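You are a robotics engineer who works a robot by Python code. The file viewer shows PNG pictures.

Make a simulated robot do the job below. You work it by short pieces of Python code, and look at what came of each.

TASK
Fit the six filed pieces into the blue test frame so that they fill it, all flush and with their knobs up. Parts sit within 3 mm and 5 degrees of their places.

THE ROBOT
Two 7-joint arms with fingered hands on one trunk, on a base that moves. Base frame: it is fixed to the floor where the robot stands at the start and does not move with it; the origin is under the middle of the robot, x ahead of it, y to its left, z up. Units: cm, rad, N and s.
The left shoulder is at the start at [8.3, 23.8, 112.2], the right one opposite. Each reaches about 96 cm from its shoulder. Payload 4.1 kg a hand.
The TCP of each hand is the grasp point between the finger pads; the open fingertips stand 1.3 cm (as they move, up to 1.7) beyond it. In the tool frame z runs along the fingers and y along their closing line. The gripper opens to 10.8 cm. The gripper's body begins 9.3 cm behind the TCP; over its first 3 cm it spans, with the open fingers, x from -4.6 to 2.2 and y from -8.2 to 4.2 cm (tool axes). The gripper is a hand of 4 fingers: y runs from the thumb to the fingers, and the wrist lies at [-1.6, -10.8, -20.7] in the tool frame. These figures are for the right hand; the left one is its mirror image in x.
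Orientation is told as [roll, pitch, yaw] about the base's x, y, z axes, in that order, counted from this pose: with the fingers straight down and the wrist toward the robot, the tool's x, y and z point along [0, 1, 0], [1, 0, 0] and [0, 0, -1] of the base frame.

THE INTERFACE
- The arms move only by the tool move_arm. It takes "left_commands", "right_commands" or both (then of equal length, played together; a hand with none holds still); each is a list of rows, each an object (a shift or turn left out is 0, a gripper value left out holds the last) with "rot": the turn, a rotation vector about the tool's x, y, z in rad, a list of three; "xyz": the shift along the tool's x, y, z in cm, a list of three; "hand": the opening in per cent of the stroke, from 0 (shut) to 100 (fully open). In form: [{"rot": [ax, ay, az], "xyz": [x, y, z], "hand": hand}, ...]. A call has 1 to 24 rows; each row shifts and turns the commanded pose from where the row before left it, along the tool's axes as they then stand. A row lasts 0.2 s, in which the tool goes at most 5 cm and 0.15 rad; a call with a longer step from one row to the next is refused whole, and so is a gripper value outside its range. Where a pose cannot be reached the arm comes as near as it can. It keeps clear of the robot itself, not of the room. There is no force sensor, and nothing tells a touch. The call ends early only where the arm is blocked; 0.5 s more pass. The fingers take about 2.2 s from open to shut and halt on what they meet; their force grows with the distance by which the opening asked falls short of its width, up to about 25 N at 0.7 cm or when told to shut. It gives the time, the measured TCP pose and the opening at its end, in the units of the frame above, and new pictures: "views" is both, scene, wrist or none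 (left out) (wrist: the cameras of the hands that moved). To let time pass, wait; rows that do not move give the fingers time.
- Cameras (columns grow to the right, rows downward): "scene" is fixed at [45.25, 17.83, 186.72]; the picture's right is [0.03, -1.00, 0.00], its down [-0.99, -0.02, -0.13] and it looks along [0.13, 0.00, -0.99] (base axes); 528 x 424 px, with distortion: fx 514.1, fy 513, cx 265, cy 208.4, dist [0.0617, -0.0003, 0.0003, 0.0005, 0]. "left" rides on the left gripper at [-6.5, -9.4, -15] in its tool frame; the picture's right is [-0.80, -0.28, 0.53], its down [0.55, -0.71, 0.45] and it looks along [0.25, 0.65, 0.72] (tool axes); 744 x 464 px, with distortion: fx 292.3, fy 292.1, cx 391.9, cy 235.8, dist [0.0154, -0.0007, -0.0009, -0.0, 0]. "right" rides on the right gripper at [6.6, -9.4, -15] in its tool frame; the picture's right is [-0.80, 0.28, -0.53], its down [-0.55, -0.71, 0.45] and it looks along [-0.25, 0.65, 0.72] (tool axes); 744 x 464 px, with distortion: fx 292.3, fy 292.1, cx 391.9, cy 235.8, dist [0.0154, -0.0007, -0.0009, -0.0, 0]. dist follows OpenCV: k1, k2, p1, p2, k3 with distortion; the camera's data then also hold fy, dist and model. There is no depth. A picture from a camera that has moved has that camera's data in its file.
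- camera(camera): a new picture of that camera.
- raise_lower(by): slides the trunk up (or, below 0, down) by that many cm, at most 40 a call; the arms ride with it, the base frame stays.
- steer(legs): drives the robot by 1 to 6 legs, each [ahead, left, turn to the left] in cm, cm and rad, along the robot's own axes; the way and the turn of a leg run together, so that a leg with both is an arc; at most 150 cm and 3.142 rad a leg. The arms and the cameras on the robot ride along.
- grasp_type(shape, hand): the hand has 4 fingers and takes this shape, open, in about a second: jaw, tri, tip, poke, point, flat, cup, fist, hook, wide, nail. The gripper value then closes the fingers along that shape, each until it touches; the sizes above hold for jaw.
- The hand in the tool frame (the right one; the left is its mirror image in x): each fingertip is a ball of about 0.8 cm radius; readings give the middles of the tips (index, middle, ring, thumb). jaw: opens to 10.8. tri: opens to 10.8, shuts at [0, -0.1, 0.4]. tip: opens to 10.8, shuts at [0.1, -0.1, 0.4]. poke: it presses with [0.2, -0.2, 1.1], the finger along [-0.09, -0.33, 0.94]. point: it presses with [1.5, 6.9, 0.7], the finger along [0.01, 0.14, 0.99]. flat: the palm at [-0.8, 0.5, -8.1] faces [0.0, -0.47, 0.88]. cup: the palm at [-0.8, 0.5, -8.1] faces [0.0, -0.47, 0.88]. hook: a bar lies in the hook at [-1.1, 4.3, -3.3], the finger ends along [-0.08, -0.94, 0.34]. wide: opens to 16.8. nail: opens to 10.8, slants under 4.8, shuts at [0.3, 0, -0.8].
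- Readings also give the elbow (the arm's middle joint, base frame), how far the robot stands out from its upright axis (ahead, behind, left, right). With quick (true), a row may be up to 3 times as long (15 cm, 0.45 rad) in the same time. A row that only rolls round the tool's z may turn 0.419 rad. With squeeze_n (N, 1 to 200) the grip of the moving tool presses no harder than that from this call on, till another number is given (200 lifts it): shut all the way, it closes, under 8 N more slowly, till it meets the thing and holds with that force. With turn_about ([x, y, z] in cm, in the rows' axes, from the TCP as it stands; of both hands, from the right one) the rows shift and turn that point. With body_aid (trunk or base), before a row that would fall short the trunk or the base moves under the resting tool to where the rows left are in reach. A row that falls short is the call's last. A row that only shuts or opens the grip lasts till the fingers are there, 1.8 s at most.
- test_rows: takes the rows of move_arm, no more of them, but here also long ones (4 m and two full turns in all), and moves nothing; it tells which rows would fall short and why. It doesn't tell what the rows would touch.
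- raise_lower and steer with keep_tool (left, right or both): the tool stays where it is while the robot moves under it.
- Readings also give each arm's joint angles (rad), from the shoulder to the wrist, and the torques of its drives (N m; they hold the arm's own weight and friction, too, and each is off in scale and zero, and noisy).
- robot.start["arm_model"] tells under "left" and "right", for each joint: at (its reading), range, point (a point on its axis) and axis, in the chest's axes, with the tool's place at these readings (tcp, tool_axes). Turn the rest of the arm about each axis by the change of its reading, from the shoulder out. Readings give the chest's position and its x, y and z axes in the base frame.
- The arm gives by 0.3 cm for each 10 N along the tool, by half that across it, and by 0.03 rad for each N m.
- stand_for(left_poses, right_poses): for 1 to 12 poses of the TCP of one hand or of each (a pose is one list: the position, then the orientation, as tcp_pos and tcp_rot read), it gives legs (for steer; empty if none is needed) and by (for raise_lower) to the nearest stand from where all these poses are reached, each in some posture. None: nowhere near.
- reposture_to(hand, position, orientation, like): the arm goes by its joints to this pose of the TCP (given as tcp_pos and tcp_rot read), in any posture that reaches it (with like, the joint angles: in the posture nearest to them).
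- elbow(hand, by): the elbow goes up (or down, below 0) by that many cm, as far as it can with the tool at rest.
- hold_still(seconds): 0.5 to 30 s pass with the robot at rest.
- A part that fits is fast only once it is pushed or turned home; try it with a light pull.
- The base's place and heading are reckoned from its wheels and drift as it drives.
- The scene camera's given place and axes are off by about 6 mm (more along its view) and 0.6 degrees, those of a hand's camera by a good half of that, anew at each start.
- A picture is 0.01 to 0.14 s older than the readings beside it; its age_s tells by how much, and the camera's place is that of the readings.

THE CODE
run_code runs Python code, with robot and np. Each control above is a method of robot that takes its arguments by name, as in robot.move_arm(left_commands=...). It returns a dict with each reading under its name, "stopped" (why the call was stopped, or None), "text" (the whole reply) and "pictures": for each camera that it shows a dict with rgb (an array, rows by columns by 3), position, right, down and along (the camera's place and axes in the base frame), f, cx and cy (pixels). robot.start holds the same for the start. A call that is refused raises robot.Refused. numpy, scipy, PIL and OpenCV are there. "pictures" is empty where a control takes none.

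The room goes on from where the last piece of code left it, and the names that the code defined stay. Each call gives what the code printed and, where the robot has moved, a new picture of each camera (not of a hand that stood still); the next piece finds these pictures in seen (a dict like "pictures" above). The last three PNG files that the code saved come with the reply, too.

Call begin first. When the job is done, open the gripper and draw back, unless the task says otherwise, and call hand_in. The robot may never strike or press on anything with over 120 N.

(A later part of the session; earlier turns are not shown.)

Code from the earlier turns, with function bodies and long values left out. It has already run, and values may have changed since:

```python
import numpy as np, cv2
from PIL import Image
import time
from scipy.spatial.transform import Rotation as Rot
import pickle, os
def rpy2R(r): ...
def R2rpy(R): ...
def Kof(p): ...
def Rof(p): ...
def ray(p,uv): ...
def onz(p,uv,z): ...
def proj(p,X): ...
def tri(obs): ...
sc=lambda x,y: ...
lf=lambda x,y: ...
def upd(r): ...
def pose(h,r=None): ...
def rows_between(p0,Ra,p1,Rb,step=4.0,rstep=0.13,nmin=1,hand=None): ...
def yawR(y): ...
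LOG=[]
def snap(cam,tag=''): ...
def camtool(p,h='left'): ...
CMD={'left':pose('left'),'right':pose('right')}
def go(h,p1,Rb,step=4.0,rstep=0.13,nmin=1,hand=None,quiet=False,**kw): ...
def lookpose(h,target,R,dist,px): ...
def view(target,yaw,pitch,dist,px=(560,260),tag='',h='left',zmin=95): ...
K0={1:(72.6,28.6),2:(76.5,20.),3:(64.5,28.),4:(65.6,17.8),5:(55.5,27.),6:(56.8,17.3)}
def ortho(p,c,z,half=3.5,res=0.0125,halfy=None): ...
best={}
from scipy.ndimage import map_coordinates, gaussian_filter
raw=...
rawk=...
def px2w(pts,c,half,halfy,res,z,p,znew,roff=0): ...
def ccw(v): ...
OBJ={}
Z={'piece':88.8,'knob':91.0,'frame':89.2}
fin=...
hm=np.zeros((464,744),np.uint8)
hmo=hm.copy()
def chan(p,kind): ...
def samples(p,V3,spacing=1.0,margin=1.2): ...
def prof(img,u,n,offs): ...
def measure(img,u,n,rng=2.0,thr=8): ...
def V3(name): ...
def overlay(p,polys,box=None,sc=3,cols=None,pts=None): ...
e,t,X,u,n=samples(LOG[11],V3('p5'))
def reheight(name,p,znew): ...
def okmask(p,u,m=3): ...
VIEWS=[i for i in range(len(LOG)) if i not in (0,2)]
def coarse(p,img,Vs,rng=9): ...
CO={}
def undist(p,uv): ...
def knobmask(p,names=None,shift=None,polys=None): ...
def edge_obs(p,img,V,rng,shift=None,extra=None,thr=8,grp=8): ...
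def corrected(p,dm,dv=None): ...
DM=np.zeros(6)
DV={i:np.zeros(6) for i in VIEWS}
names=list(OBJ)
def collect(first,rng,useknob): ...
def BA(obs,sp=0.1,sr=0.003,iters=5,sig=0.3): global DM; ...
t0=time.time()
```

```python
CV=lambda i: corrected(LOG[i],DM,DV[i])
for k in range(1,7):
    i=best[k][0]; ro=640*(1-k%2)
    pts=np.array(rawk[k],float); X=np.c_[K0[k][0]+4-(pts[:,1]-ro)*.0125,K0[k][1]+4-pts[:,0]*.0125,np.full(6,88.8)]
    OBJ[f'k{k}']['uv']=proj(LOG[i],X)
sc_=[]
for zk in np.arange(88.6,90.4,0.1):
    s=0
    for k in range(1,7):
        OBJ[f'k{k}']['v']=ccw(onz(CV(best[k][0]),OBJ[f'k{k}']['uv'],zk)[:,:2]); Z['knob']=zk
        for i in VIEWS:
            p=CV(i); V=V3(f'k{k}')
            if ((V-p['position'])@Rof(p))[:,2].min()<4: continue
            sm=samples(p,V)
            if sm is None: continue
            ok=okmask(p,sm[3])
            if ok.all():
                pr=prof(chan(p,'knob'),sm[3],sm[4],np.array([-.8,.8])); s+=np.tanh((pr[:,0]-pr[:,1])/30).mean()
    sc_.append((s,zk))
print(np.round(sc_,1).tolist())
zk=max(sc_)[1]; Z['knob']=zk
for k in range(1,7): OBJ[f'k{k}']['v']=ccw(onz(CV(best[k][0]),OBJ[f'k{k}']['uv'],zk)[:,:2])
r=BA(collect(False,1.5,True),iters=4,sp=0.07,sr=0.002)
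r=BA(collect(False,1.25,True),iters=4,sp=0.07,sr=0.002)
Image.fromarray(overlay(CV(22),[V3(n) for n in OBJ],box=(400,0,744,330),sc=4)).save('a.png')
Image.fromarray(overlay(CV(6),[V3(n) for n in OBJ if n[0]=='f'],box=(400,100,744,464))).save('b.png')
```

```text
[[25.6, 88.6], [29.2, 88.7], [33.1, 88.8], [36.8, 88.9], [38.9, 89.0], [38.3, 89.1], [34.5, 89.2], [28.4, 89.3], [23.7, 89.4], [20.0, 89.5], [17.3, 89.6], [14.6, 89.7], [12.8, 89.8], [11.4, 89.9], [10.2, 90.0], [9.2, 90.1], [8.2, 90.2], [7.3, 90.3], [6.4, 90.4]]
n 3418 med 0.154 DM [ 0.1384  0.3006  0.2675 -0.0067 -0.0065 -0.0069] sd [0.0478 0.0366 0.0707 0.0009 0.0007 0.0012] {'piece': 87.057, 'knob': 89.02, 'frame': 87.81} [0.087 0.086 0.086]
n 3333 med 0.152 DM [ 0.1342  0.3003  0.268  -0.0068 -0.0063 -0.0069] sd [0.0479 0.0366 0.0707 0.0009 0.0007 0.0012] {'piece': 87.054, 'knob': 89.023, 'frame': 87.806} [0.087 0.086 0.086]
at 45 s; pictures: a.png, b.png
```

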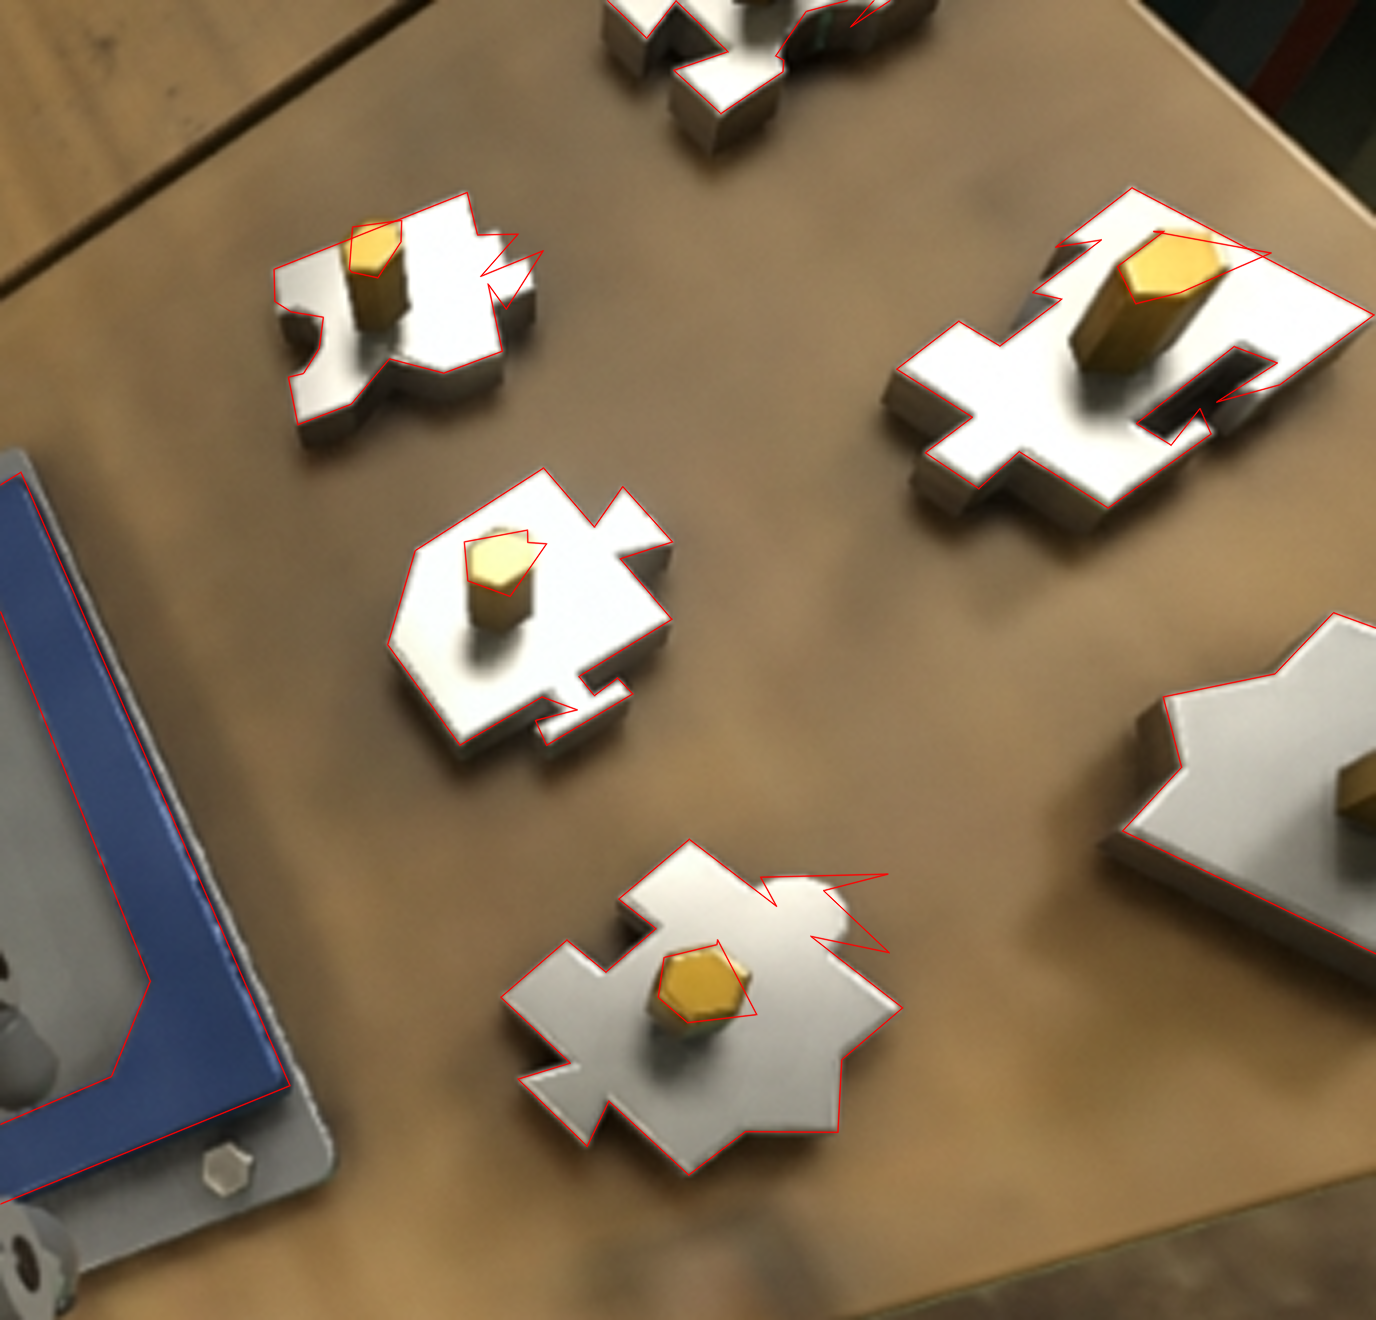

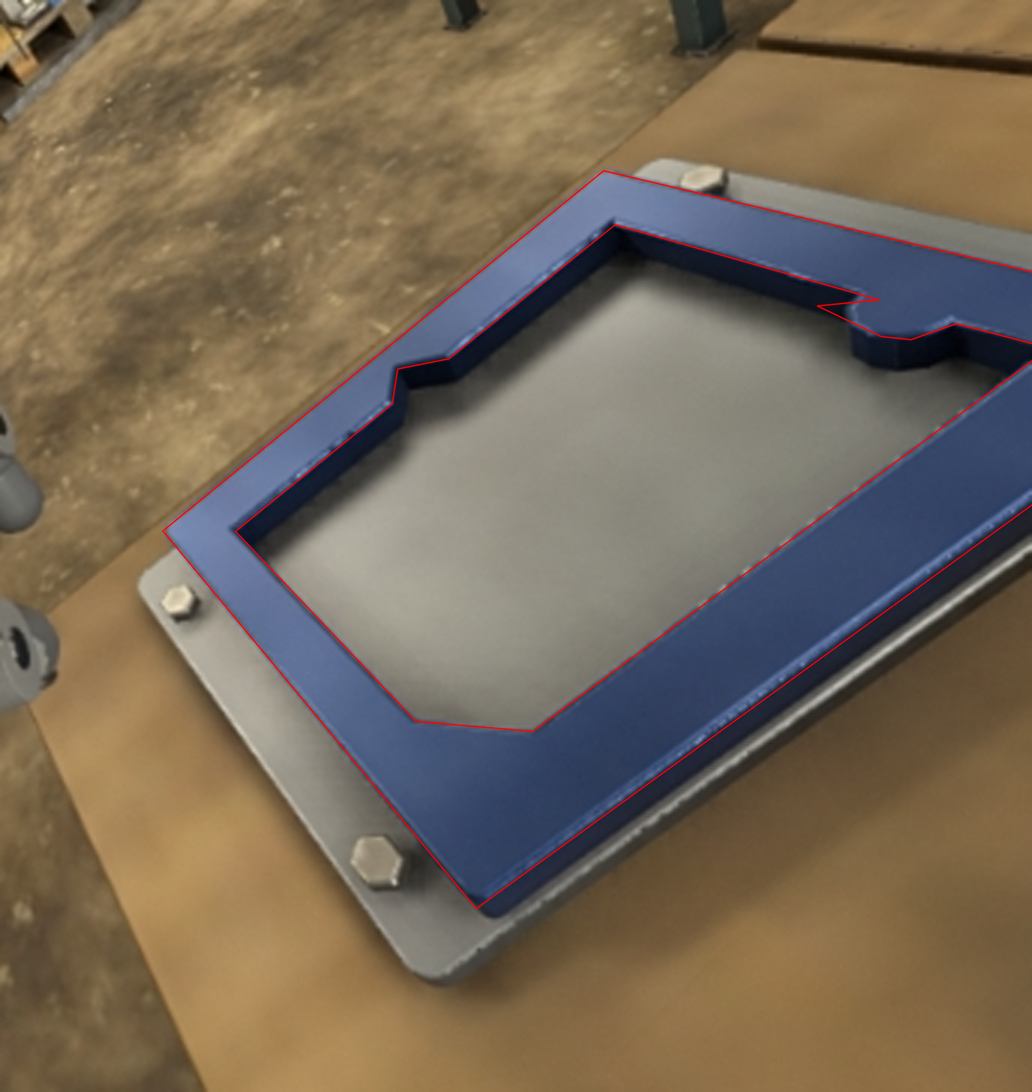

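```python
def picks(pts,c,half,halfy,res,z,i,znew,roff=0):
    pts=np.array(pts,float)
    X=np.c_[c[0]+half-(pts[:,1]-roff)*res,c[1]+halfy-pts[:,0]*res,np.full(len(pts),z)]
    return ccw(onz(CV(i),proj(LOG[i],X),znew)[:,:2])
for k in range(1,7):
    ro=640*(1-k%2)
    OBJ[f'p{k}']['v']=picks(raw[k],K0[k],4,4,.0125,88.8,best[k][0],Z['piece'],ro)
    OBJ[f'k{k}']['v']=picks(rawk[k],K0[k],4,4,.0125,88.8,best[k][0],Z['knob'],ro)
OBJ['fin']['v']=picks(fin,(62,42.5),11,9,.02,89.2,9,Z['frame'])[::-1].copy()
for nm in names: OBJ[nm]['v0']=OBJ[nm]['v'].copy()
import inspect
def BA(obs,sp=0.07,sr=0.002,iters=4,sig=0.3):
    global DM
    off={};n=0
    for nm in names: off[nm]=n; n+=len(OBJ[nm]['v'])
    NV=n; zk=list(Z); zi=np.concatenate([[zk.index(OBJ[nm]['z'])]*len(OBJ[nm]['v']) for nm in names])
    vi=np.array([VIEWS.index(o[0]) for o in obs]); ia=np.array([off[o[1]]+o[2] for o in obs]); ib=np.array([off[o[1]]+(o[2]+1)%len(OBJ[o[1]]['v']) for o in obs])
    q=np.array([np.r_[undist(LOG[o[0]],o[3])[0],1] for o in obs]); w=np.array([o[4] for o in obs])
    R_=np.array([Rof(LOG[i]) for i in VIEWS]); P_=np.array([LOG[i]['position'] for i in VIEWS])
    x=np.r_[DM,np.concatenate([DV[i] for i in VIEWS]),[Z[k] for k in zk],np.vstack([OBJ[nm]['v'] for nm in names]).ravel()]
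    nv=len(VIEWS); x0=x.copy(); x0[:6+6*nv]=0; b=6+6*nv+len(zk)
    x0[b:]=np.vstack([OBJ[nm]['v0'] for nm in names]).ravel()
    pw=np.r_[[1/.35]*3,[1/.006]*3,([1/sp]*3+[1/sr]*3)*nv,[1/5]*len(zk),[1/3.0]*(2*NV)]
    Hp=np.diag(pw**2)
    for nm in names:
        m=len(OBJ[nm]['v'])
        for j in range(m):
            L=np.linalg.norm(OBJ[nm]['v0'][j]-OBJ[nm]['v0'][(j+1)%m]); s=0.012+0.02*L
            for c in range(2):
                a1=b+2*(off[nm]+j)+c;a2=b+2*(off[nm]+(j+1)%m)+c
                Hp[a1,a1]+=1/s**2;Hp[a2,a2]+=1/s**2;Hp[a1,a2]-=1/s**2;Hp[a2,a1]-=1/s**2
    def res(x):
        dm=x[:6];dv=x[6:6+6*nv].reshape(-1,6);z=x[6+6*nv:b];v=np.c_[x[b:].reshape(-1,2),z[zi]]
        P=P_+R_@dm[:3]+dv[:,:3]; R=Rot.from_rotvec(dv[:,3:]).as_matrix()@R_@Rot.from_rotvec(dm[3:]).as_matrix()
        N=np.cross(v[ia]-P[vi],v[ib]-P[vi]); l=np.einsum('ni,nij->nj',N,R[vi])
        return 292.*(l*q).sum(1)/np.hypot(l[:,0],l[:,1])
    for it in range(iters):
        r=res(x); J=np.empty((len(r),len(x)))
        for j in range(len(x)):
            xx=x.copy();xx[j]+=1e-5;J[:,j]=(res(xx)-r)/1e-5
        W=w/sig/np.sqrt(1+(r/0.4)**2)
        A=J*W[:,None]; H=A.T@A+Hp; g=A.T@(r*W)+Hp@(x-x0)
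        x=x-np.linalg.solve(H,g)
    r=res(x); sd=np.sqrt(np.diag(np.linalg.inv(H)))
    DM=x[:6].copy()
    for k,i in enumerate(VIEWS): DV[i]=x[6+6*k:12+6*k].copy()
    for k,kk in enumerate(zk): Z[kk]=x[6+6*nv+k]
    v=x[b:].reshape(-1,2)
    for nm in names: OBJ[nm]['v']=v[off[nm]:off[nm]+len(OBJ[nm]['v'])].copy()
    print('n',len(r),'med',np.median(np.abs(r)).round(3),'DM',DM.round(4),'sd',sd[:6].round(4),{k:round(float(v),3) for k,v in Z.items()},sd[6+6*nv:9+6*nv].round(3))
    return r
r=BA(collect(False,1.5,True)); r=BA(collect(False,1.25,True))
def rot2(a): return np.array([[np.cos(a),-np.sin(a)],[np.sin(a),np.cos(a)]])
def mainang(v,minL=0.9,guess=None):
    d=np.roll(v,-1,0)-v; L=np.linalg.norm(d,axis=1); a=np.arctan2(d[:,1],d[:,0])
    a0=np.angle(np.sum(L**2*np.exp(4j*a)))/4 if guess is None else guess
    e=(a-a0+np.pi/4)%(np.pi/2)-np.pi/4; m=(np.abs(e)<0.08)&(L>minL)
    return a0+np.sum(e[m]*L[m]**2)/np.sum(L[m]**2)
FA=mainang(OBJ['fin']['v']); print('frame ang',np.degrees(FA),np.degrees(mainang(OBJ['fout']['v'])))
FC=OBJ['fout']['v'].mean(0); print(FC)
for nm in ('fin','fout'): print(nm,((OBJ[nm]['v']-FC)@rot2(FA)).round(2).tolist())
guess={1:-3+90,2:15+180,3:18+180,4:25,5:30+90,6:37+90}
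for k in range(1,7):
    a=mainang(OBJ[f'p{k}']['v'],guess=np.radians(guess[k])); c=OBJ[f'k{k}']['v'].mean(0)
    OBJ[f'p{k}']['a']=a; OBJ[f'p{k}']['c']=c
    print(k,'ang',np.degrees(a).round(2),'knob',c.round(2),((OBJ[f'p{k}']['v']-c)@rot2(a)).round(2).tolist())
    print('   hex',((OBJ[f'k{k}']['v']-c)@rot2(a)).round(2).tolist())
Image.fromarray(overlay(CV(22),[V3(n) for n in OBJ],box=(400,0,744,330),sc=4)).save('a.png')
```

```text
n 3424 med 0.172 DM [ 0.1384  0.3139  0.2641 -0.0061 -0.0065 -0.0063] sd [0.0485 0.0372 0.0701 0.0008 0.0007 0.0011] {'piece': 87.0, 'knob': 88.973, 'frame': 87.761} [0.085 0.085 0.085]
n 3432 med 0.169 DM [ 0.1362  0.3197  0.2662 -0.006  -0.0063 -0.0064] sd [0.0485 0.0371 0.07   0.0008 0.0007 0.0011] {'piece': 86.989, 'knob': 88.958, 'frame': 87.749} [0.085 0.085 0.084]
frame ang 11.836924913794375 11.82371963417226
[63.29368206 42.65953156]
fin [[6.93, 4.58], [6.96, -1.45], [6.38, -1.58], [6.02, -2.17], [6.22, -2.89], [6.92, -3.22], [6.98, -4.64], [-5.3, -4.63], [-6.92, -3.02], [-6.91, 4.6], [-1.0, 4.61], [0.04, 5.51], [1.03, 4.6]]
fout [[-8.58, 6.5], [-8.58, -6.51], [8.57, -6.49], [8.59, 6.5]]
1 ang 86.72 knob [73.92 28.94] [[2.23, -0.93], [1.78, -0.84], [1.44, -0.44], [1.37, 0.21], [1.73, 0.79], [2.28, 0.94], [2.27, 2.24], [1.0, 2.24], [0.04, 1.34], [-1.04, 2.28], [-2.25, 2.22], [-2.27, 0.91], [-3.17, 0.91], [-3.15, 0.07], [-2.73, 0.07], [-2.71, -0.93], [-2.28, -0.92], [-2.27, -2.23], [2.27, -2.26]]
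   hex [[0.6, -0.32], [0.61, 0.38], [-0.01, 0.71], [-0.6, 0.3], [-0.61, -0.37], [0.01, -0.69]]
2 ang 194.86 knob [77.85 20.03] [[-0.57, -2.28], [-1.01, -1.4], [0.97, -1.4], [0.54, -2.31], [2.22, -2.26], [2.2, -0.93], [1.81, -0.83], [1.42, -0.4], [1.32, 0.25], [1.7, 0.76], [2.2, 0.91], [2.2, 2.24], [-2.21, 2.24], [-2.23, -2.29]]
   hex [[-0.58, -0.31], [-0.03, -0.66], [0.56, -0.36], [0.58, 0.31], [0.03, 0.67], [-0.56, 0.35]]
3 ang 197.86 knob [65.6  28.23] [[-0.68, -2.28], [2.24, -2.29], [2.24, -0.36], [2.76, -0.35], [2.76, -0.9], [3.22, -0.93], [3.16, 0.86], [2.79, 0.84], [2.8, 0.3], [2.26, 0.31], [2.26, 2.27], [0.4, 2.28], [0.85, 3.19], [-0.85, 3.18], [-0.39, 2.3], [-2.24, 2.3], [-2.27, -0.68]]
   hex [[-0.63, -0.36], [0.02, -0.73], [0.61, -0.35], [0.63, 0.36], [-0.02, 0.73], [-0.61, 0.35]]
4 ang 25.91 knob [66.8  17.55] [[0.59, 2.25], [0.6, 3.18], [-0.54, 3.18], [-0.52, 2.3], [-2.24, 2.31], [-2.24, 0.4], [-1.89, 0.39], [-1.89, 0.94], [-1.31, 0.95], [-1.27, -0.93], [-1.88, -0.92], [-1.92, -0.33], [-2.26, -0.34], [-2.23, -2.26], [2.22, -2.3], [2.21, -1.11], [1.8, -1.14], [1.78, -0.11], [1.36, -0.12], [1.35, 1.0], [2.26, 1.02], [2.26, 2.26]]
   hex [[0.6, 0.37], [0.0, 0.72], [-0.59, 0.37], [-0.59, -0.36], [-0.01, -0.74], [0.59, -0.36]]
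5 ang 120.66 knob [56.49 27.1 ] [[2.27, -0.49], [3.18, -0.92], [3.19, 0.84], [2.29, 0.4], [2.31, 2.24], [1.04, 2.25], [0.03, 3.15], [-0.98, 2.29], [-2.29, 2.26], [-2.27, 0.87], [-2.78, 0.79], [-3.16, 0.32], [-3.17, -0.31], [-2.77, -0.73], [-2.32, -0.82], [-2.3, -2.25], [-0.64, -2.26], [-0.65, -1.38], [0.59, -1.38], [0.58, -2.3], [2.26, -2.29]]
   hex [[0.65, -0.36], [0.63, 0.36], [-0.01, 0.72], [-0.66, 0.37], [-0.64, -0.37], [0.03, -0.73]]
6 ang 128.73 knob [57.67 17.05] [[2.28, 2.26], [-2.28, 2.27], [-2.28, 0.55], [-1.38, 0.99], [-1.4, -1.04], [-2.31, -0.6], [-2.28, -2.26], [-1.04, -2.24], [0.0, -3.18], [0.94, -2.28], [2.28, -2.28]]
   hex [[0.6, -0.4], [0.65, 0.35], [0.01, 0.72], [-0.6, 0.39], [-0.64, -0.34], [-0.02, -0.73]]
at 45 s; pictures: a.png
```

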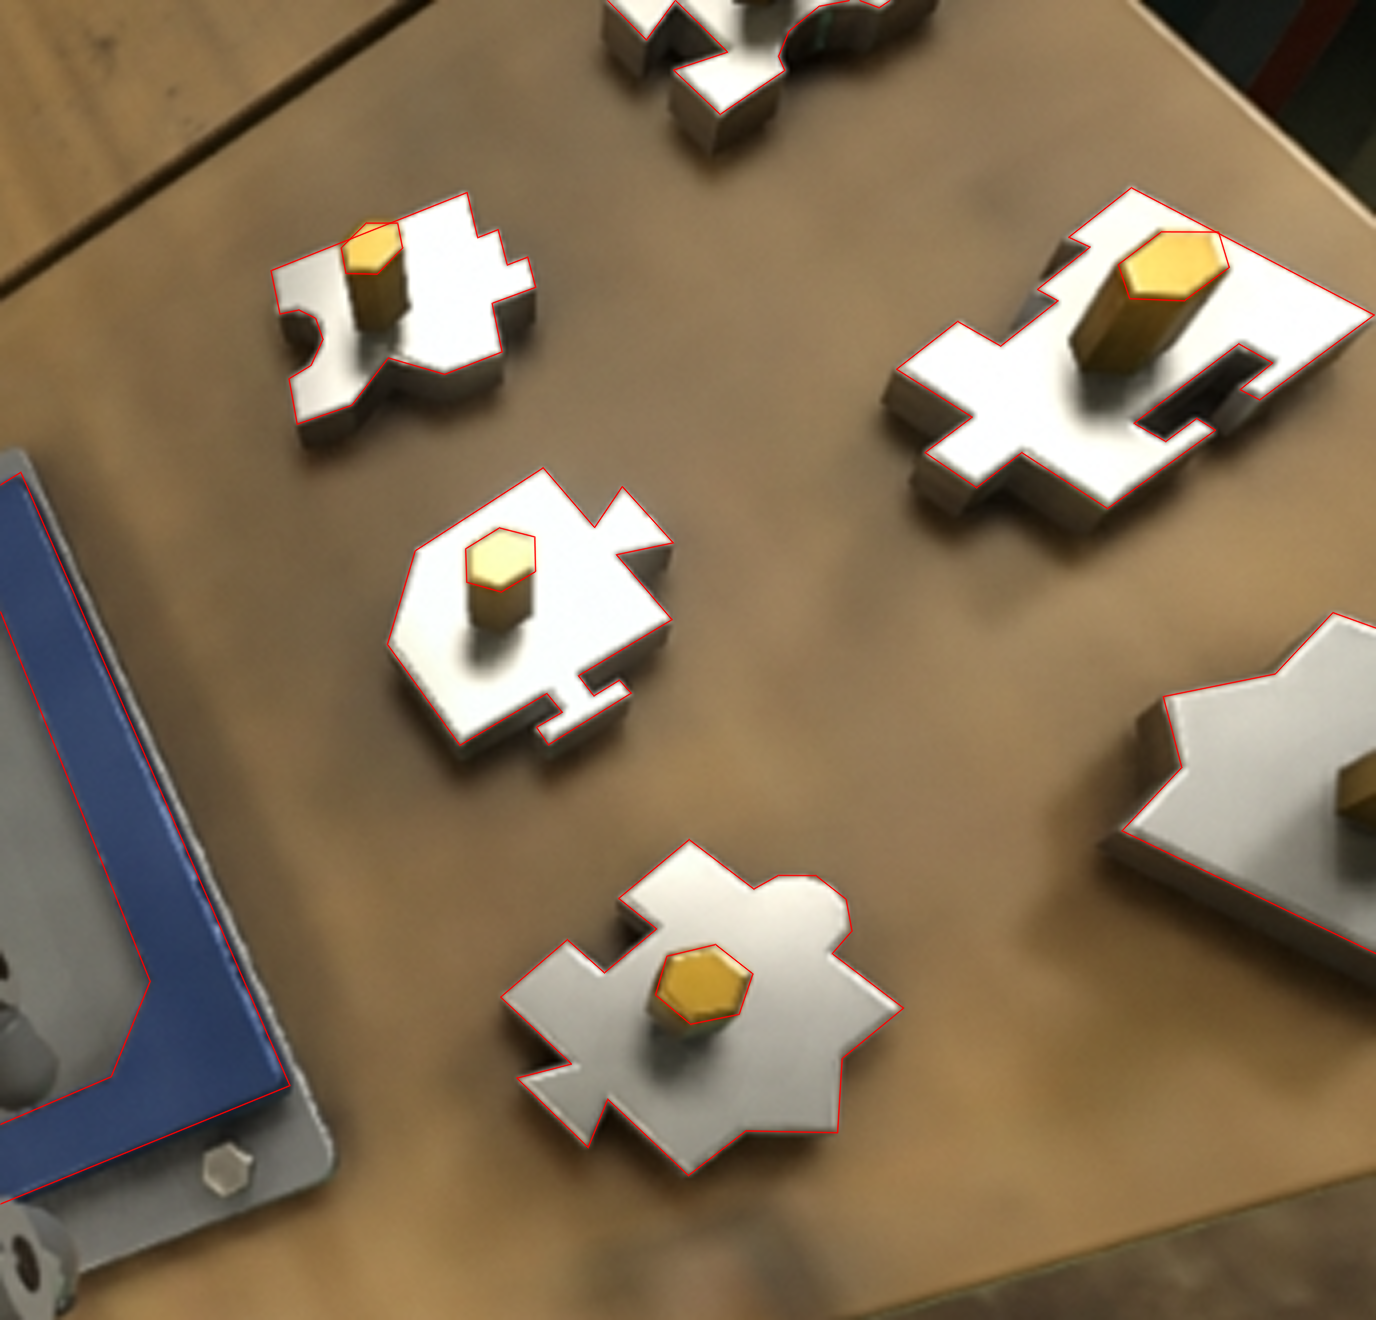

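```python
pickle.dump((OBJ,Z,DM,DV),open('model.pkl','wb'))
CMD['left']=(CMD['left'][0],CMD['left'][1])
go('left',[58,32,106],yawR(np.radians(10)))
R=rpy2R([np.radians(45),0,0])
pr=lookpose('right',[58,32,107],R,27,(200,200)); print(pr)
rows=rows_between(*CMD['right'],pr,R)
print(robot.test_rows(right_commands=rows)['text'])
```

```text
left at [ 57.82  31.86 105.99] err [-0.18 -0.14 -0.01] [-0.16 -0.09  0.08] t 46.6
[ 55.04232498  16.42156033 102.36875193]
every row is in reach
right fingertips at the last pose, as now bent (base frame): [[61.0, 17.2, 102.8], [61.1, 15.9, 101.4], [61.1, 14.3, 100.5], [48.8, 16.0, 101.8]]
at 47 s; pictures: scene, left
```

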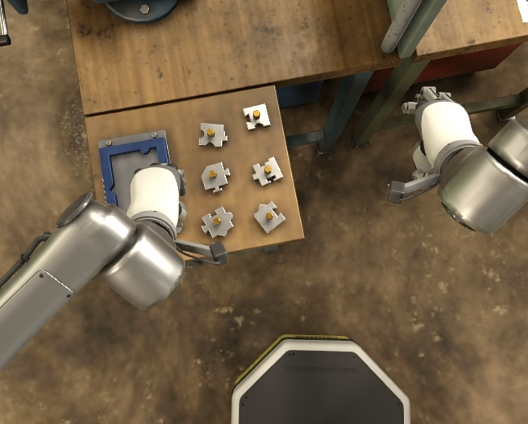

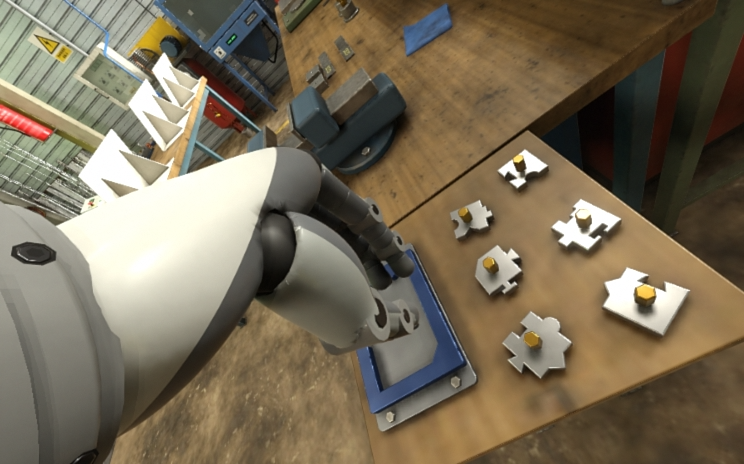

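```python
go('right',pr,R,hand=5)
upd(robot.hold_still(seconds=1.0))
p=snap('right','side')
uv=proj(p,[58,32,107])[0].astype(int); print(uv)
Image.fromarray(p['rgb'][max(0,uv[1]-130):uv[1]+70,max(0,uv[0]-120):uv[0]+120]).resize((1200,1000),Image.BICUBIC).save('a.png')
```

```text
right at [ 54.87  16.55 102.51] err [-0.17  0.13  0.14] [-0.14 -0.11  0.06] t 49.1
[198 197]
at 50 s; pictures: scene, right, a.png
```

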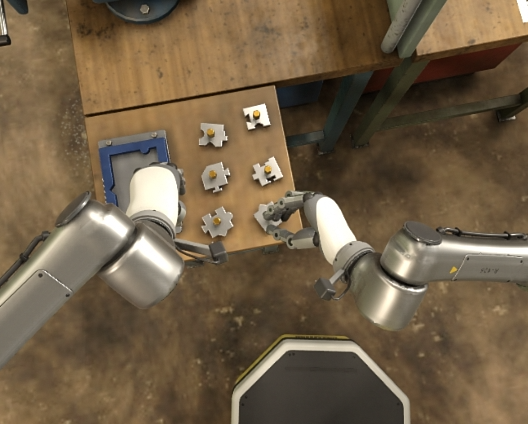

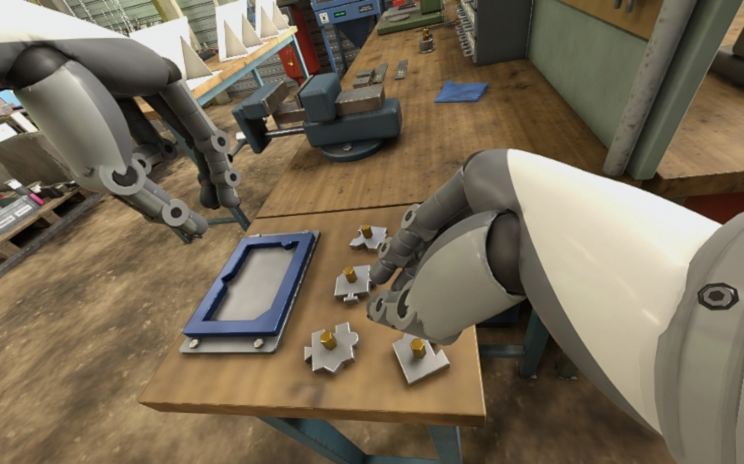

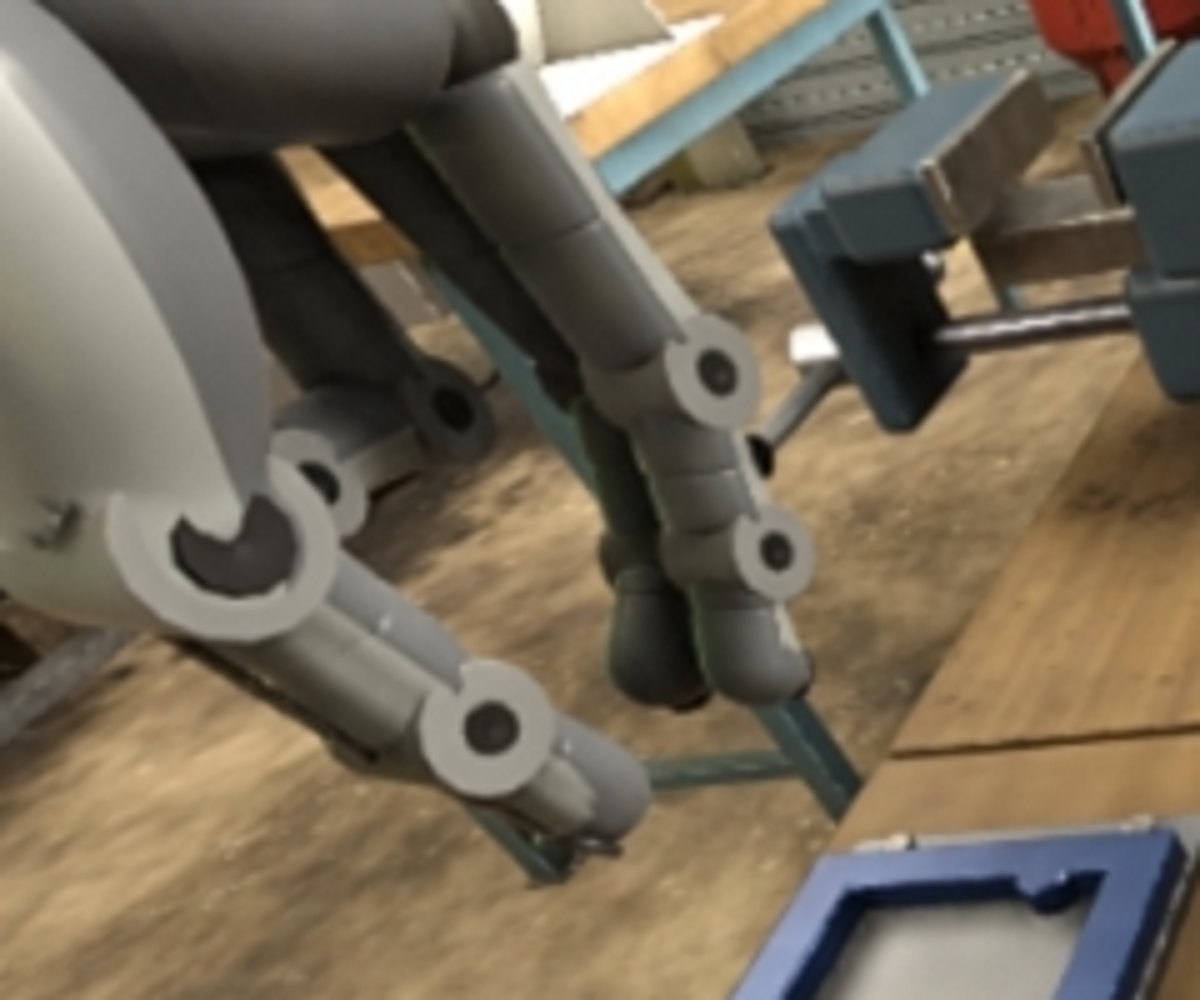

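```python
MODEL={};PP={}
for k in range(1,7):
    o=OBJ[f'p{k}']; v=(o['v']-o['c'])@rot2(o['a'])
    d=np.roll(v,-1,0)-v; L=np.linalg.norm(d,axis=1); mid=v+d/2
    side={}
    for ax in (0,1):
        for sg in (1,-1):
            m=(np.abs(mid[:,ax]-sg*2.26)<0.1)&(np.abs(d[:,ax])<0.12*L)
            side[ax,sg]=(np.sum(mid[m,ax]*L[m])/L[m].sum(),m)
    c=np.array([(side[ax,1][0]+side[ax,-1][0])/2 for ax in (0,1)]); hs=[(side[ax,1][0]-side[ax,-1][0])/2 for ax in (0,1)]
    v=v-c
    for (ax,sg),(val,m) in side.items():
        for j in np.where(m)[0]:
            v[j,ax]=sg*2.26; v[(j+1)%len(v),ax]=sg*2.26
    MODEL[k]=v; PP[k]=np.r_[o['c']+rot2(o['a'])@c,o['a']]
    print(k,c.round(3),np.round(hs,3),PP[k].round(3))
HEX=np.array([[0.705*np.cos(a),0.705*np.sin(a)] for a in np.radians(np.arange(30,390,60))])
vin=(OBJ['fin']['v']-FC)@rot2(FA); print(vin.round(3).tolist())
def zl(V,z): V=V.copy(); V[:,2]=z; return V
cols=[(255,0,0),(0,255,0),(0,255,255),(255,255,0)]
a=overlay(CV(18),[V3('p2'),zl(V3('p2'),Z['piece']-0.8),zl(V3('p2'),Z['piece']-1.0)],sc=9,cols=cols)
Image.fromarray(a).save('a.png')
a=overlay(CV(6),[V3('fin'),zl(V3('fin'),Z['frame']-0.8),zl(V3('fin'),Z['frame']-1.0)],sc=8,cols=cols,box=(580,160,744,250))
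Image.fromarray(a).save('b.png')
```

```text
1 [-0.003  0.001] [2.263 2.244] [73.922 28.936  1.514]
2 [-0.007 -0.023] [2.212 2.262] [77.849 20.053  3.401]
3 [-0.003 -0.   ] [2.251 2.286] [65.6   28.228  3.453]
4 [-0.003  0.001] [2.241 2.278] [66.795 17.553  0.452]
5 [-0.004 -0.007] [2.29  2.269] [56.498 27.1    2.106]
6 [-0.001  0.   ] [2.285 2.266] [57.671 17.05   2.247]
[[6.925, 4.584], [6.956, -1.448], [6.384, -1.58], [6.016, -2.173], [6.216, -2.894], [6.919, -3.217], [6.981, -4.64], [-5.3, -4.628], [-6.923, -3.018], [-6.905, 4.596], [-1.0, 4.613], [0.036, 5.513], [1.03, 4.6]]
at 50 s; pictures: a.png, b.png
```

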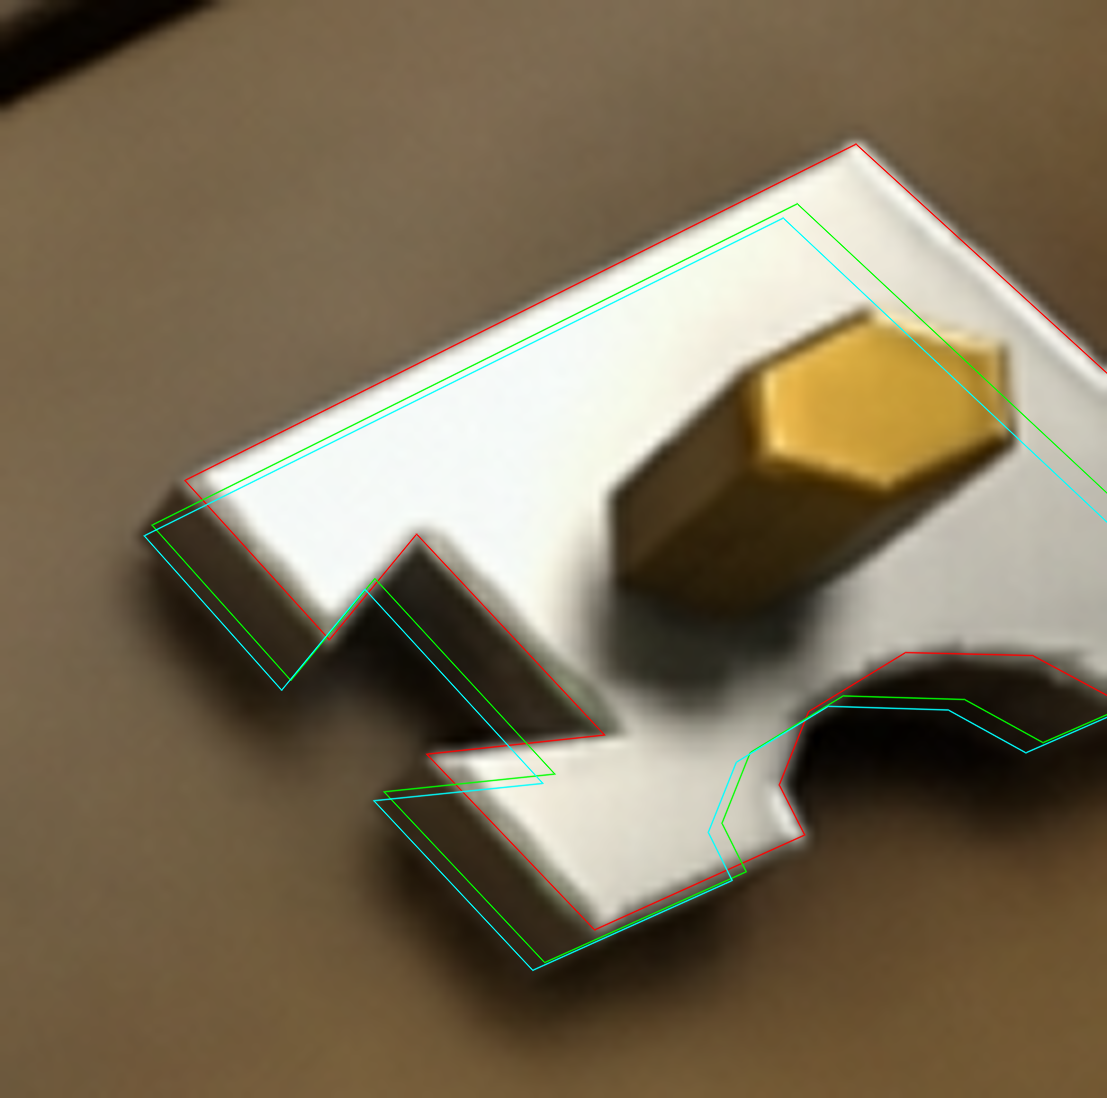

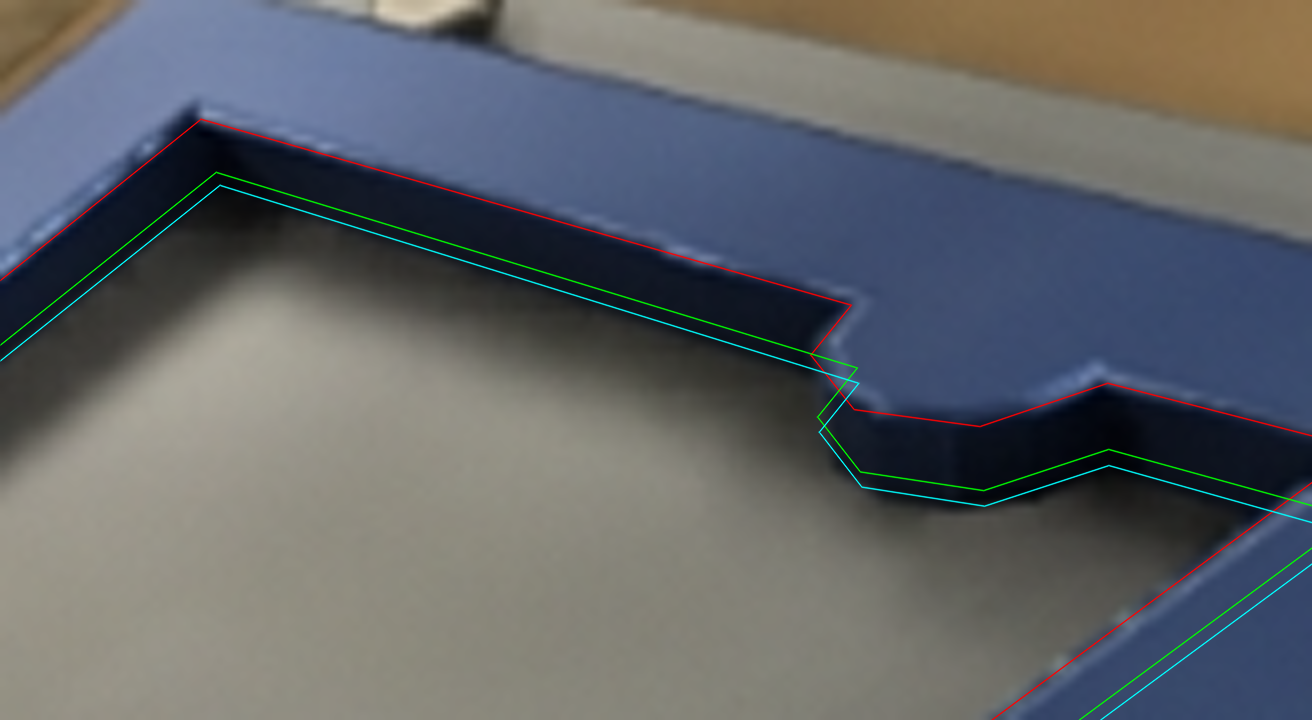

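```python
ct=[camtool(LOG[i]) for i in VIEWS]
cp=np.array([c[0] for c in ct]); print(cp.mean(0),cp.std(0))
Rm=Rot.from_matrix([c[1] for c in ct]).mean().as_matrix()
MP=cp.mean(0)+Rm@DM[:3]; MR=Rm@Rot.from_rotvec(DM[3:]).as_matrix(); print(MP)
def tool_of(p):
    R=Rof(p)@MR.T; return p['position']-R@MP,R
for i in VIEWS:
    t,R=tool_of(CV(i)); rd=LOG[i]['read']
    print(i,(t-rd['left_tcp_pos']).round(2),np.degrees(Rot.from_matrix(R@rpy2R(rd['left_tcp_rot']).T).as_rotvec()).round(2), 'true',t.round(2), np.degrees(R2rpy(R)).round(2))
p=CV(22); t,R=tool_of(p)
tips=np.array(LOG[22]['read']['left_fingertips']); print(tips)
def circ(p,c,r):
    d=c-p['position']; d/=np.linalg.norm(d); a=np.cross(d,[0.3,0.5,0.1]); a/=np.linalg.norm(a); b=np.cross(d,a)
    th=np.linspace(0,2*np.pi,24,endpoint=False); return c+r*(np.outer(np.cos(th),a)+np.outer(np.sin(th),b))
Image.fromarray(overlay(p,[circ(p,t+R@x,0.8) for x in tips[[0,1,3]]],box=(340,220,460,360),sc=7)).save('a.png')
```

```text
[ -6.62863862  -9.28758594 -15.07715999] [0.08601193 0.1059673  0.07437311]
[ -6.49535236  -9.37886063 -14.67033484]
1 [ 0.02  0.09 -0.09] [-0.12  0.1  -0.05] true [63.67 48.81 99.07] [-0.23  0.22  0.  ]
3 [ 0.1   0.1  -0.05] [ 0.06 -0.02  0.16] true [68.14 46.11 99.14] [ 0.35 -0.37 11.33]
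4 [-0.11 -0.09  0.  ] [-0.09 -0.03 -0.  ] true [68.19 50.   97.85] [-0.14 -0.14 40.28]
5 [-0.03  0.02 -0.08] [-0.05  0.09 -0.11] true [53.28 48.39 96.74] [-3.000e-02 -1.468e+01  4.480e+01]
6 [ 0.09 -0.13 -0.02] [0.13 0.12 0.16] true [51.69 40.22 96.8 ] [ 1.000e-02 -1.503e+01  8.996e+01]
7 [ 0.1  -0.04 -0.07] [-0.14 -0.01  0.05] true [58.13 52.43 96.35] [ -0.43 -14.88   9.94]
8 [ 0.06  0.08 -0.13] [-0.02  0.1   0.05] true [61.84 52.94 95.49] [-0.33 18.04 14.73]
9 [0.13 0.12 0.08] [ 0.04 -0.06 -0.02] true [54.52 49.9  95.59] [-0.1  18.39 59.78]
10 [ 0.02 -0.07 -0.  ] [ 0.2  -0.02  0.06] true [51.86 39.38 95.58] [  0.28  14.96 119.94]
11 [ 0.02 -0.01  0.  ] [-0.11  0.06 -0.07] true [45.5  33.25 95.74] [-0.14 18.05 74.88]
12 [0.02 0.05 0.11] [ 0.1   0.14 -0.1 ] true [46.89 23.32 95.52] [-0.11 18.22 74.95]
13 [ 0.02 -0.06  0.02] [ 0.02 -0.07  0.04] true [55.61 24.17 95.77] [-0.12 18.24 74.97]
14 [-0.01 -0.11  0.11] [-0.06  0.06 -0.01] true [66.81 25.84 95.78] [-0.13 18.23 74.95]
15 [ 0.08 -0.17  0.05] [0.08 0.   0.05] true [62.61 34.71 95.69] [-0.14 18.2  74.89]
16 [0.05 0.04 0.03] [ 0.02 -0.12  0.07] true [54.62 34.14 95.57] [-0.29 18.17 74.92]
17 [ 0.04  0.09 -0.01] [-0.03 -0.04 -0.02] true [63.74 39.59 95.47] [-0.39 18.02 19.84]
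18 [ 0.01  0.11 -0.1 ] [-0.22  0.05  0.06] true [71.82 40.   95.21] [-0.54 18.05 19.76]
19 [ 0.   -0.04 -0.05] [ 0.14 -0.   -0.01] true [75.64 31.34 95.6 ] [-0.27 17.94 19.86]
20 [-0.04  0.06  0.02] [ 0.14 -0.03 -0.05] true [64.72 29.14 95.7 ] [-0.33 17.97 19.87]
21 [-0.02 -0.01  0.04] [ 0.01  0.05 -0.05] true [55.95 28.87 95.79] [-0.37 17.98 19.84]
22 [0.12 0.05 0.06] [ 0.04  0.08 -0.16] true [54.89 38.34 95.66] [-0.45 17.99 19.8 ]
[[-0.89  1.51  0.55]
 [ 0.96  1.65  0.34]
 [ 2.68 -0.75 -6.02]
 [-0.03 -1.71  0.3 ]]
at 50 s; pictures: a.png
```

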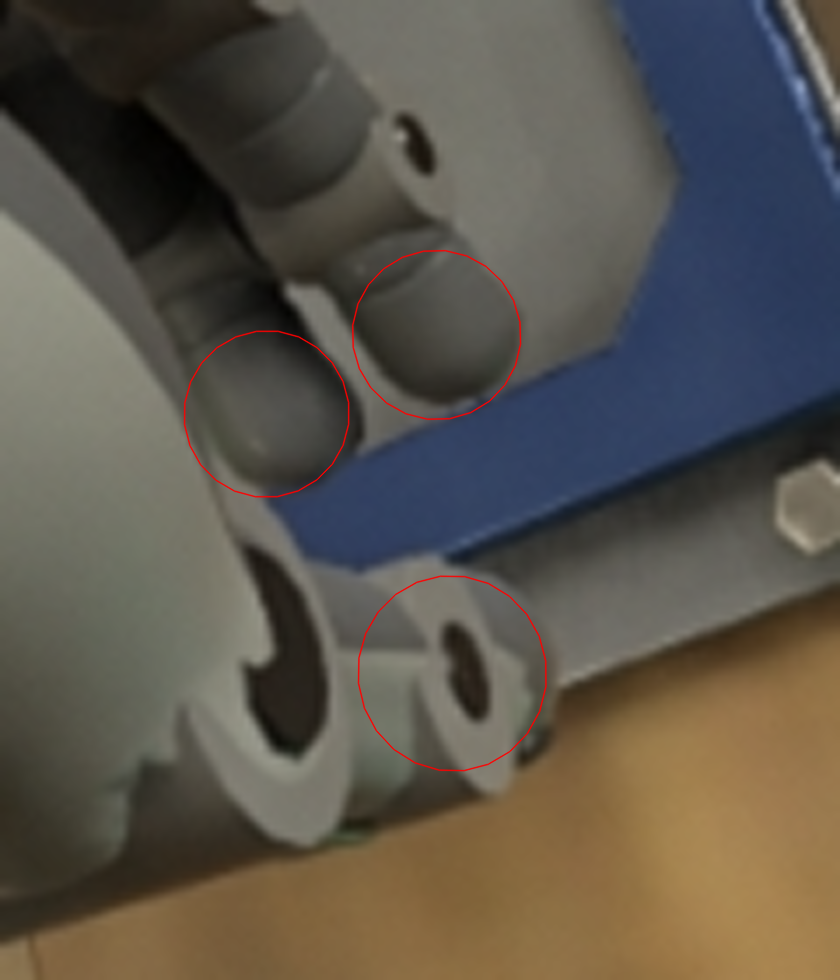

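```python
def T4(R,t): T=np.eye(4);T[:3,:3]=R;T[:3,3]=t;return T
def Rz(a): return Rot.from_rotvec([0,0,a]).as_matrix()
def planar(x,y,a,z): return T4(Rz(a),[x,y,z])
def app(T,V): return V@T[:3,:3].T+T[:3,3]
def l3(v,z=0.): return np.c_[v,np.full(len(v),z)]
ZP=Z['piece']; ZF=Z['frame']; KH=Z['knob']-Z['piece']
cc=np.array([(vin[[0,1,5,6],0].mean()+vin[[8,9],0].mean())/2,(vin[[0,9,10,12],1].mean()+vin[[6,7],1].mean())/2]); print('inner centre offset',cc)
FC2=FC+rot2(FA)@cc*0.7
TF=planar(*FC2,FA,ZF)
FIN=(OBJ['fin']['v']-FC2)@rot2(FA); FOUT=(OBJ['fout']['v']-FC2)@rot2(FA)
CELL={1:(4.6,-2.3),6:(4.6,2.3),4:(0,-2.3),5:(0,2.3),3:(-4.6,-2.3),2:(-4.6,2.3)}
ZIN=0.03
def goal(k): return TF@planar(*CELL[k],0,ZIN)
TP={k:planar(*PP[k],ZP) for k in range(1,7)}   # present pose of each piece (origin: middle of its top face)
def chan(p,kind):
    key='_'+kind+'2'
    if key not in p:
        im=p['rgb'].astype(float)
        if kind=='piece': c=im.min(2)
        elif kind=='knob': c=im[...,0]-0.8*im[...,2]
        elif kind=='frame': c=(im[...,2]-im[...,0])*2
        p[key]=gaussian_filter(c,0.5)
    return p[key]
def camT(p): return T4(Rof(p),p['position'])
def withT(p,T):
    for kd in ('piece','frame'): chan(p,kd)
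    q=dict(p); q['position']=T[:3,3].copy(); q['right'],q['down'],q['along']=T[:3,:3].T.copy(); return q
def prism_mask(p,T,v,z0,z1,M,convex=False):
    A=app(T,l3(v,z0));B=app(T,l3(v,z1))
    if ((np.vstack([A,B])-p['position'])@Rof(p))[:,2].min()<3: return
    a=np.round(proj(p,A)*8).astype(np.int32);b=np.round(proj(p,B)*8).astype(np.int32)
    if np.abs(a).max()>30000: return
    cv2.fillPoly(M,[a],1,shift=3);cv2.fillPoly(M,[b],1,shift=3)
    for j in range(len(v)):
        jj=(j+1)%len(v); cv2.fillPoly(M,[np.array([a[j],a[jj],b[jj],b[j]])],1,shift=3)
def bump(T,d):  # world shift, world-axes turn about own origin
    return T4(Rot.from_rotvec(d[3:]).as_matrix()@T[:3,:3],T[:3,3]+d[:3])
def dT(A,B): return np.r_[A[:3,3]-B[:3,3],Rot.from_matrix(A[:3,:3]@B[:3,:3].T).as_rotvec()]
def gather(p,TPs,use,rng,thr=8):
    H,W=p['rgb'].shape[:2]; KM=np.zeros((H,W),np.uint8); PM={}
    for k,T in TPs.items():
        prism_mask(p,T,HEX,0,KH,KM)
        M=np.zeros((H,W),np.uint8); prism_mask(p,T,MODEL[k],0,-1,M); PM[k]=cv2.dilate(M,np.ones((5,5),np.uint8))
    KM=cv2.dilate(KM,np.ones((5,5),np.uint8)); obs=[]
    for b in use:
        T=TF if b=='f' else TPs[b]; ex=KM.copy()
        for k in TPs:
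            if k!=b and TPs[k][2,3]>T[2,3]+0.15 and (b=='f' or np.linalg.norm(TPs[k][:2,3]-T[:2,3])<20) and TPs[k][2,3]>ZF+0.15: ex|=PM[k]
        for v,kd,w in ([(FIN,'frame',1),(FOUT,'frame',0.6)] if b=='f' else [(MODEL[b],'piece',1)]):
            L=l3(v); V=app(T,L)
            if ((V-p['position'])@Rof(p))[:,2].min()<4: continue
            for ei,q,ww in edge_obs(p,chan(p,kd),V,rng,None,ex,thr):
                obs.append((b,L[ei],L[(ei+1)%len(L)],q,ww*w))
    return obs
def track(pics,TPs,use=None,free={},campr=None,rngs=(4,2.5,1.5,1.25),extra=None,verbose=True,sig=0.3):
    """pics: pictures with first camera guess; free: {piece: 6 prior sigmas}; campr: sigmas per picture"""
    TPs=dict(TPs); use=use or ['f']+list(TPs); fk=list(free); nc=len(pics)
    C0=[camT(p) for p in pics]; B0={k:TPs[k].copy() for k in fk}
    campr=campr or [(0.1,0.003)]*nc
    pw=np.concatenate([[1/s[0]]*3+[1/s[1]]*3 for s in campr]+[1/np.array(free[k],float) for k in fk]); x=np.zeros(len(pw))
    def unpack(x):
        C=[bump(C0[i],x[6*i:6*i+6]) for i in range(nc)]; B=dict(TPs); B['f']=TF
        for j,k in enumerate(fk): B[k]=bump(B0[k],x[6*(nc+j):6*(nc+j+1)])
        return C,B
    for rng in rngs:
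        C,B=unpack(x); G=[]; allobs=[]
        for i in range(nc):
            p=withT(pics[i],C[i]); obs=gather(p,{k:B[k] for k in TPs},use,rng); allobs.append(obs)
            for b in use:
                o=[a for a in obs if a[0]==b]
                if o: G.append((i,b,np.array([a[1] for a in o]),np.array([a[2] for a in o]),np.c_[undist(p,[a[3] for a in o]),np.ones(len(o))],np.array([a[4] for a in o])))
        w=np.concatenate([g[5] for g in G])
        def res(x):
            C,B=unpack(x); out=[]
            for i,b,A_,B_,q,_ in G:
                P=C[i][:3,3]; l=np.cross(app(B[b],A_)-P,app(B[b],B_)-P)@C[i][:3,:3]
                out.append(pics[i]['f']*(l*q).sum(1)/np.hypot(l[:,0],l[:,1]))
            return np.concatenate(out)
        def pri(x):
            r=pw*x
            if extra is not None: r=np.r_[r,extra(*unpack(x))]
            return r
        for it in range(4):
            r=res(x); rp=pri(x); E=np.eye(len(x))*1e-5
            J=np.array([(res(x+e)-r)/1e-5 for e in E]).T; Jp=np.array([(pri(x+e)-rp)/1e-5 for e in E]).T
            c=max(0.35,rng/2/(it+1))
            W=w/sig/np.sqrt(1+(r/c)**2); A=J*W[:,None]; Hh=A.T@A+Jp.T@Jp
            x=x-np.linalg.solve(Hh,A.T@(r*W)+Jp.T@rp)
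    r=res(x); C,B=unpack(x); sd=np.sqrt(np.diag(np.linalg.inv(Hh)))
    if verbose:
        o=0;s=''
        for g in G: n=len(g[5]); s+=f' [{g[0]}:{g[1]} n{n} {np.median(np.abs(r[o:o+n])):.2f}]'; o+=n
        print('fit'+s)
        if verbose>1:
            for i in range(nc): print(' cam',i,x[6*i:6*i+6].round(3),'sd',sd[6*i:6*i+6].round(3))
            for j,k in enumerate(fk): print(' piece',k,x[6*(nc+j):6*(nc+j+1)].round(3),'sd',sd[6*(nc+j):6*(nc+j+1)].round(3))
    B.pop('f')
    out=[withT(pics[i],C[i]) for i in range(nc)]
    for q,o in zip(out,allobs): q['obs']=np.array([a[3] for a in o])
    return out,B
def show(p,TPs,box=None,sc=4,ctr=None,half=(70,60),extra=[],pts=True):
    polys=[app(TF,l3(FIN)),app(TF,l3(FOUT))]+[app(T,l3(MODEL[k])) for k,T in TPs.items()]+[app(T,l3(HEX,KH)) for k,T in TPs.items()]
    polys=[V for V in polys if ((V-p['position'])@Rof(p))[:,2].min()>3]
    cols=[(255,0,0)]*len(polys)+[(0,255,255)]*len(extra)
    if ctr is not None:
        u=proj(p,ctr)[0]; H,W=p['rgb'].shape[:2]
        x0=int(np.clip(u[0]-half[0],0,W-2*half[0]));y0=int(np.clip(u[1]-half[1],0,H-2*half[1])); box=(x0,y0,x0+2*half[0],y0+2*half[1])
    return overlay(p,polys+list(extra),box=box,sc=sc,cols=cols,pts=p.get('obs') if pts else None)
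def save(im,n='a'): Image.fromarray(im).save(n+'.png')
pR=LOG[-1]; pR['mask']=np.ascontiguousarray(hm[:,::-1]); pR['mask']=cv2.dilate(np.roll(pR['mask'],40,1),np.ones((9,9),np.uint8))
(q,),_=track([pR],TP,campr=[(0.5,0.01)],rngs=(6,4,2.5,1.5,1.25),verbose=2)
save(show(q,TP,box=(170,200,480,400)))
D=np.linalg.inv(camT(pR))@camT(q); DMR=np.r_[D[:3,3],Rot.from_matrix(D[:3,:3]).as_rotvec()]; print(DMR)
```

```text
inner centre offset [ 0.01567149 -0.01777473]
fit [0:f n55 0.26] [0:1 n5 0.14] [0:3 n7 0.30] [0:5 n18 0.28] [0:6 n8 0.06]
 cam 0 [-0.071 -0.249 -0.42   0.006 -0.001  0.002] sd [0.069 0.053 0.104 0.002 0.002 0.001]
[ 0.29093129  0.36520914  0.15881396  0.00248228 -0.00544587  0.00270148]
at 50 s; pictures: a.png
```

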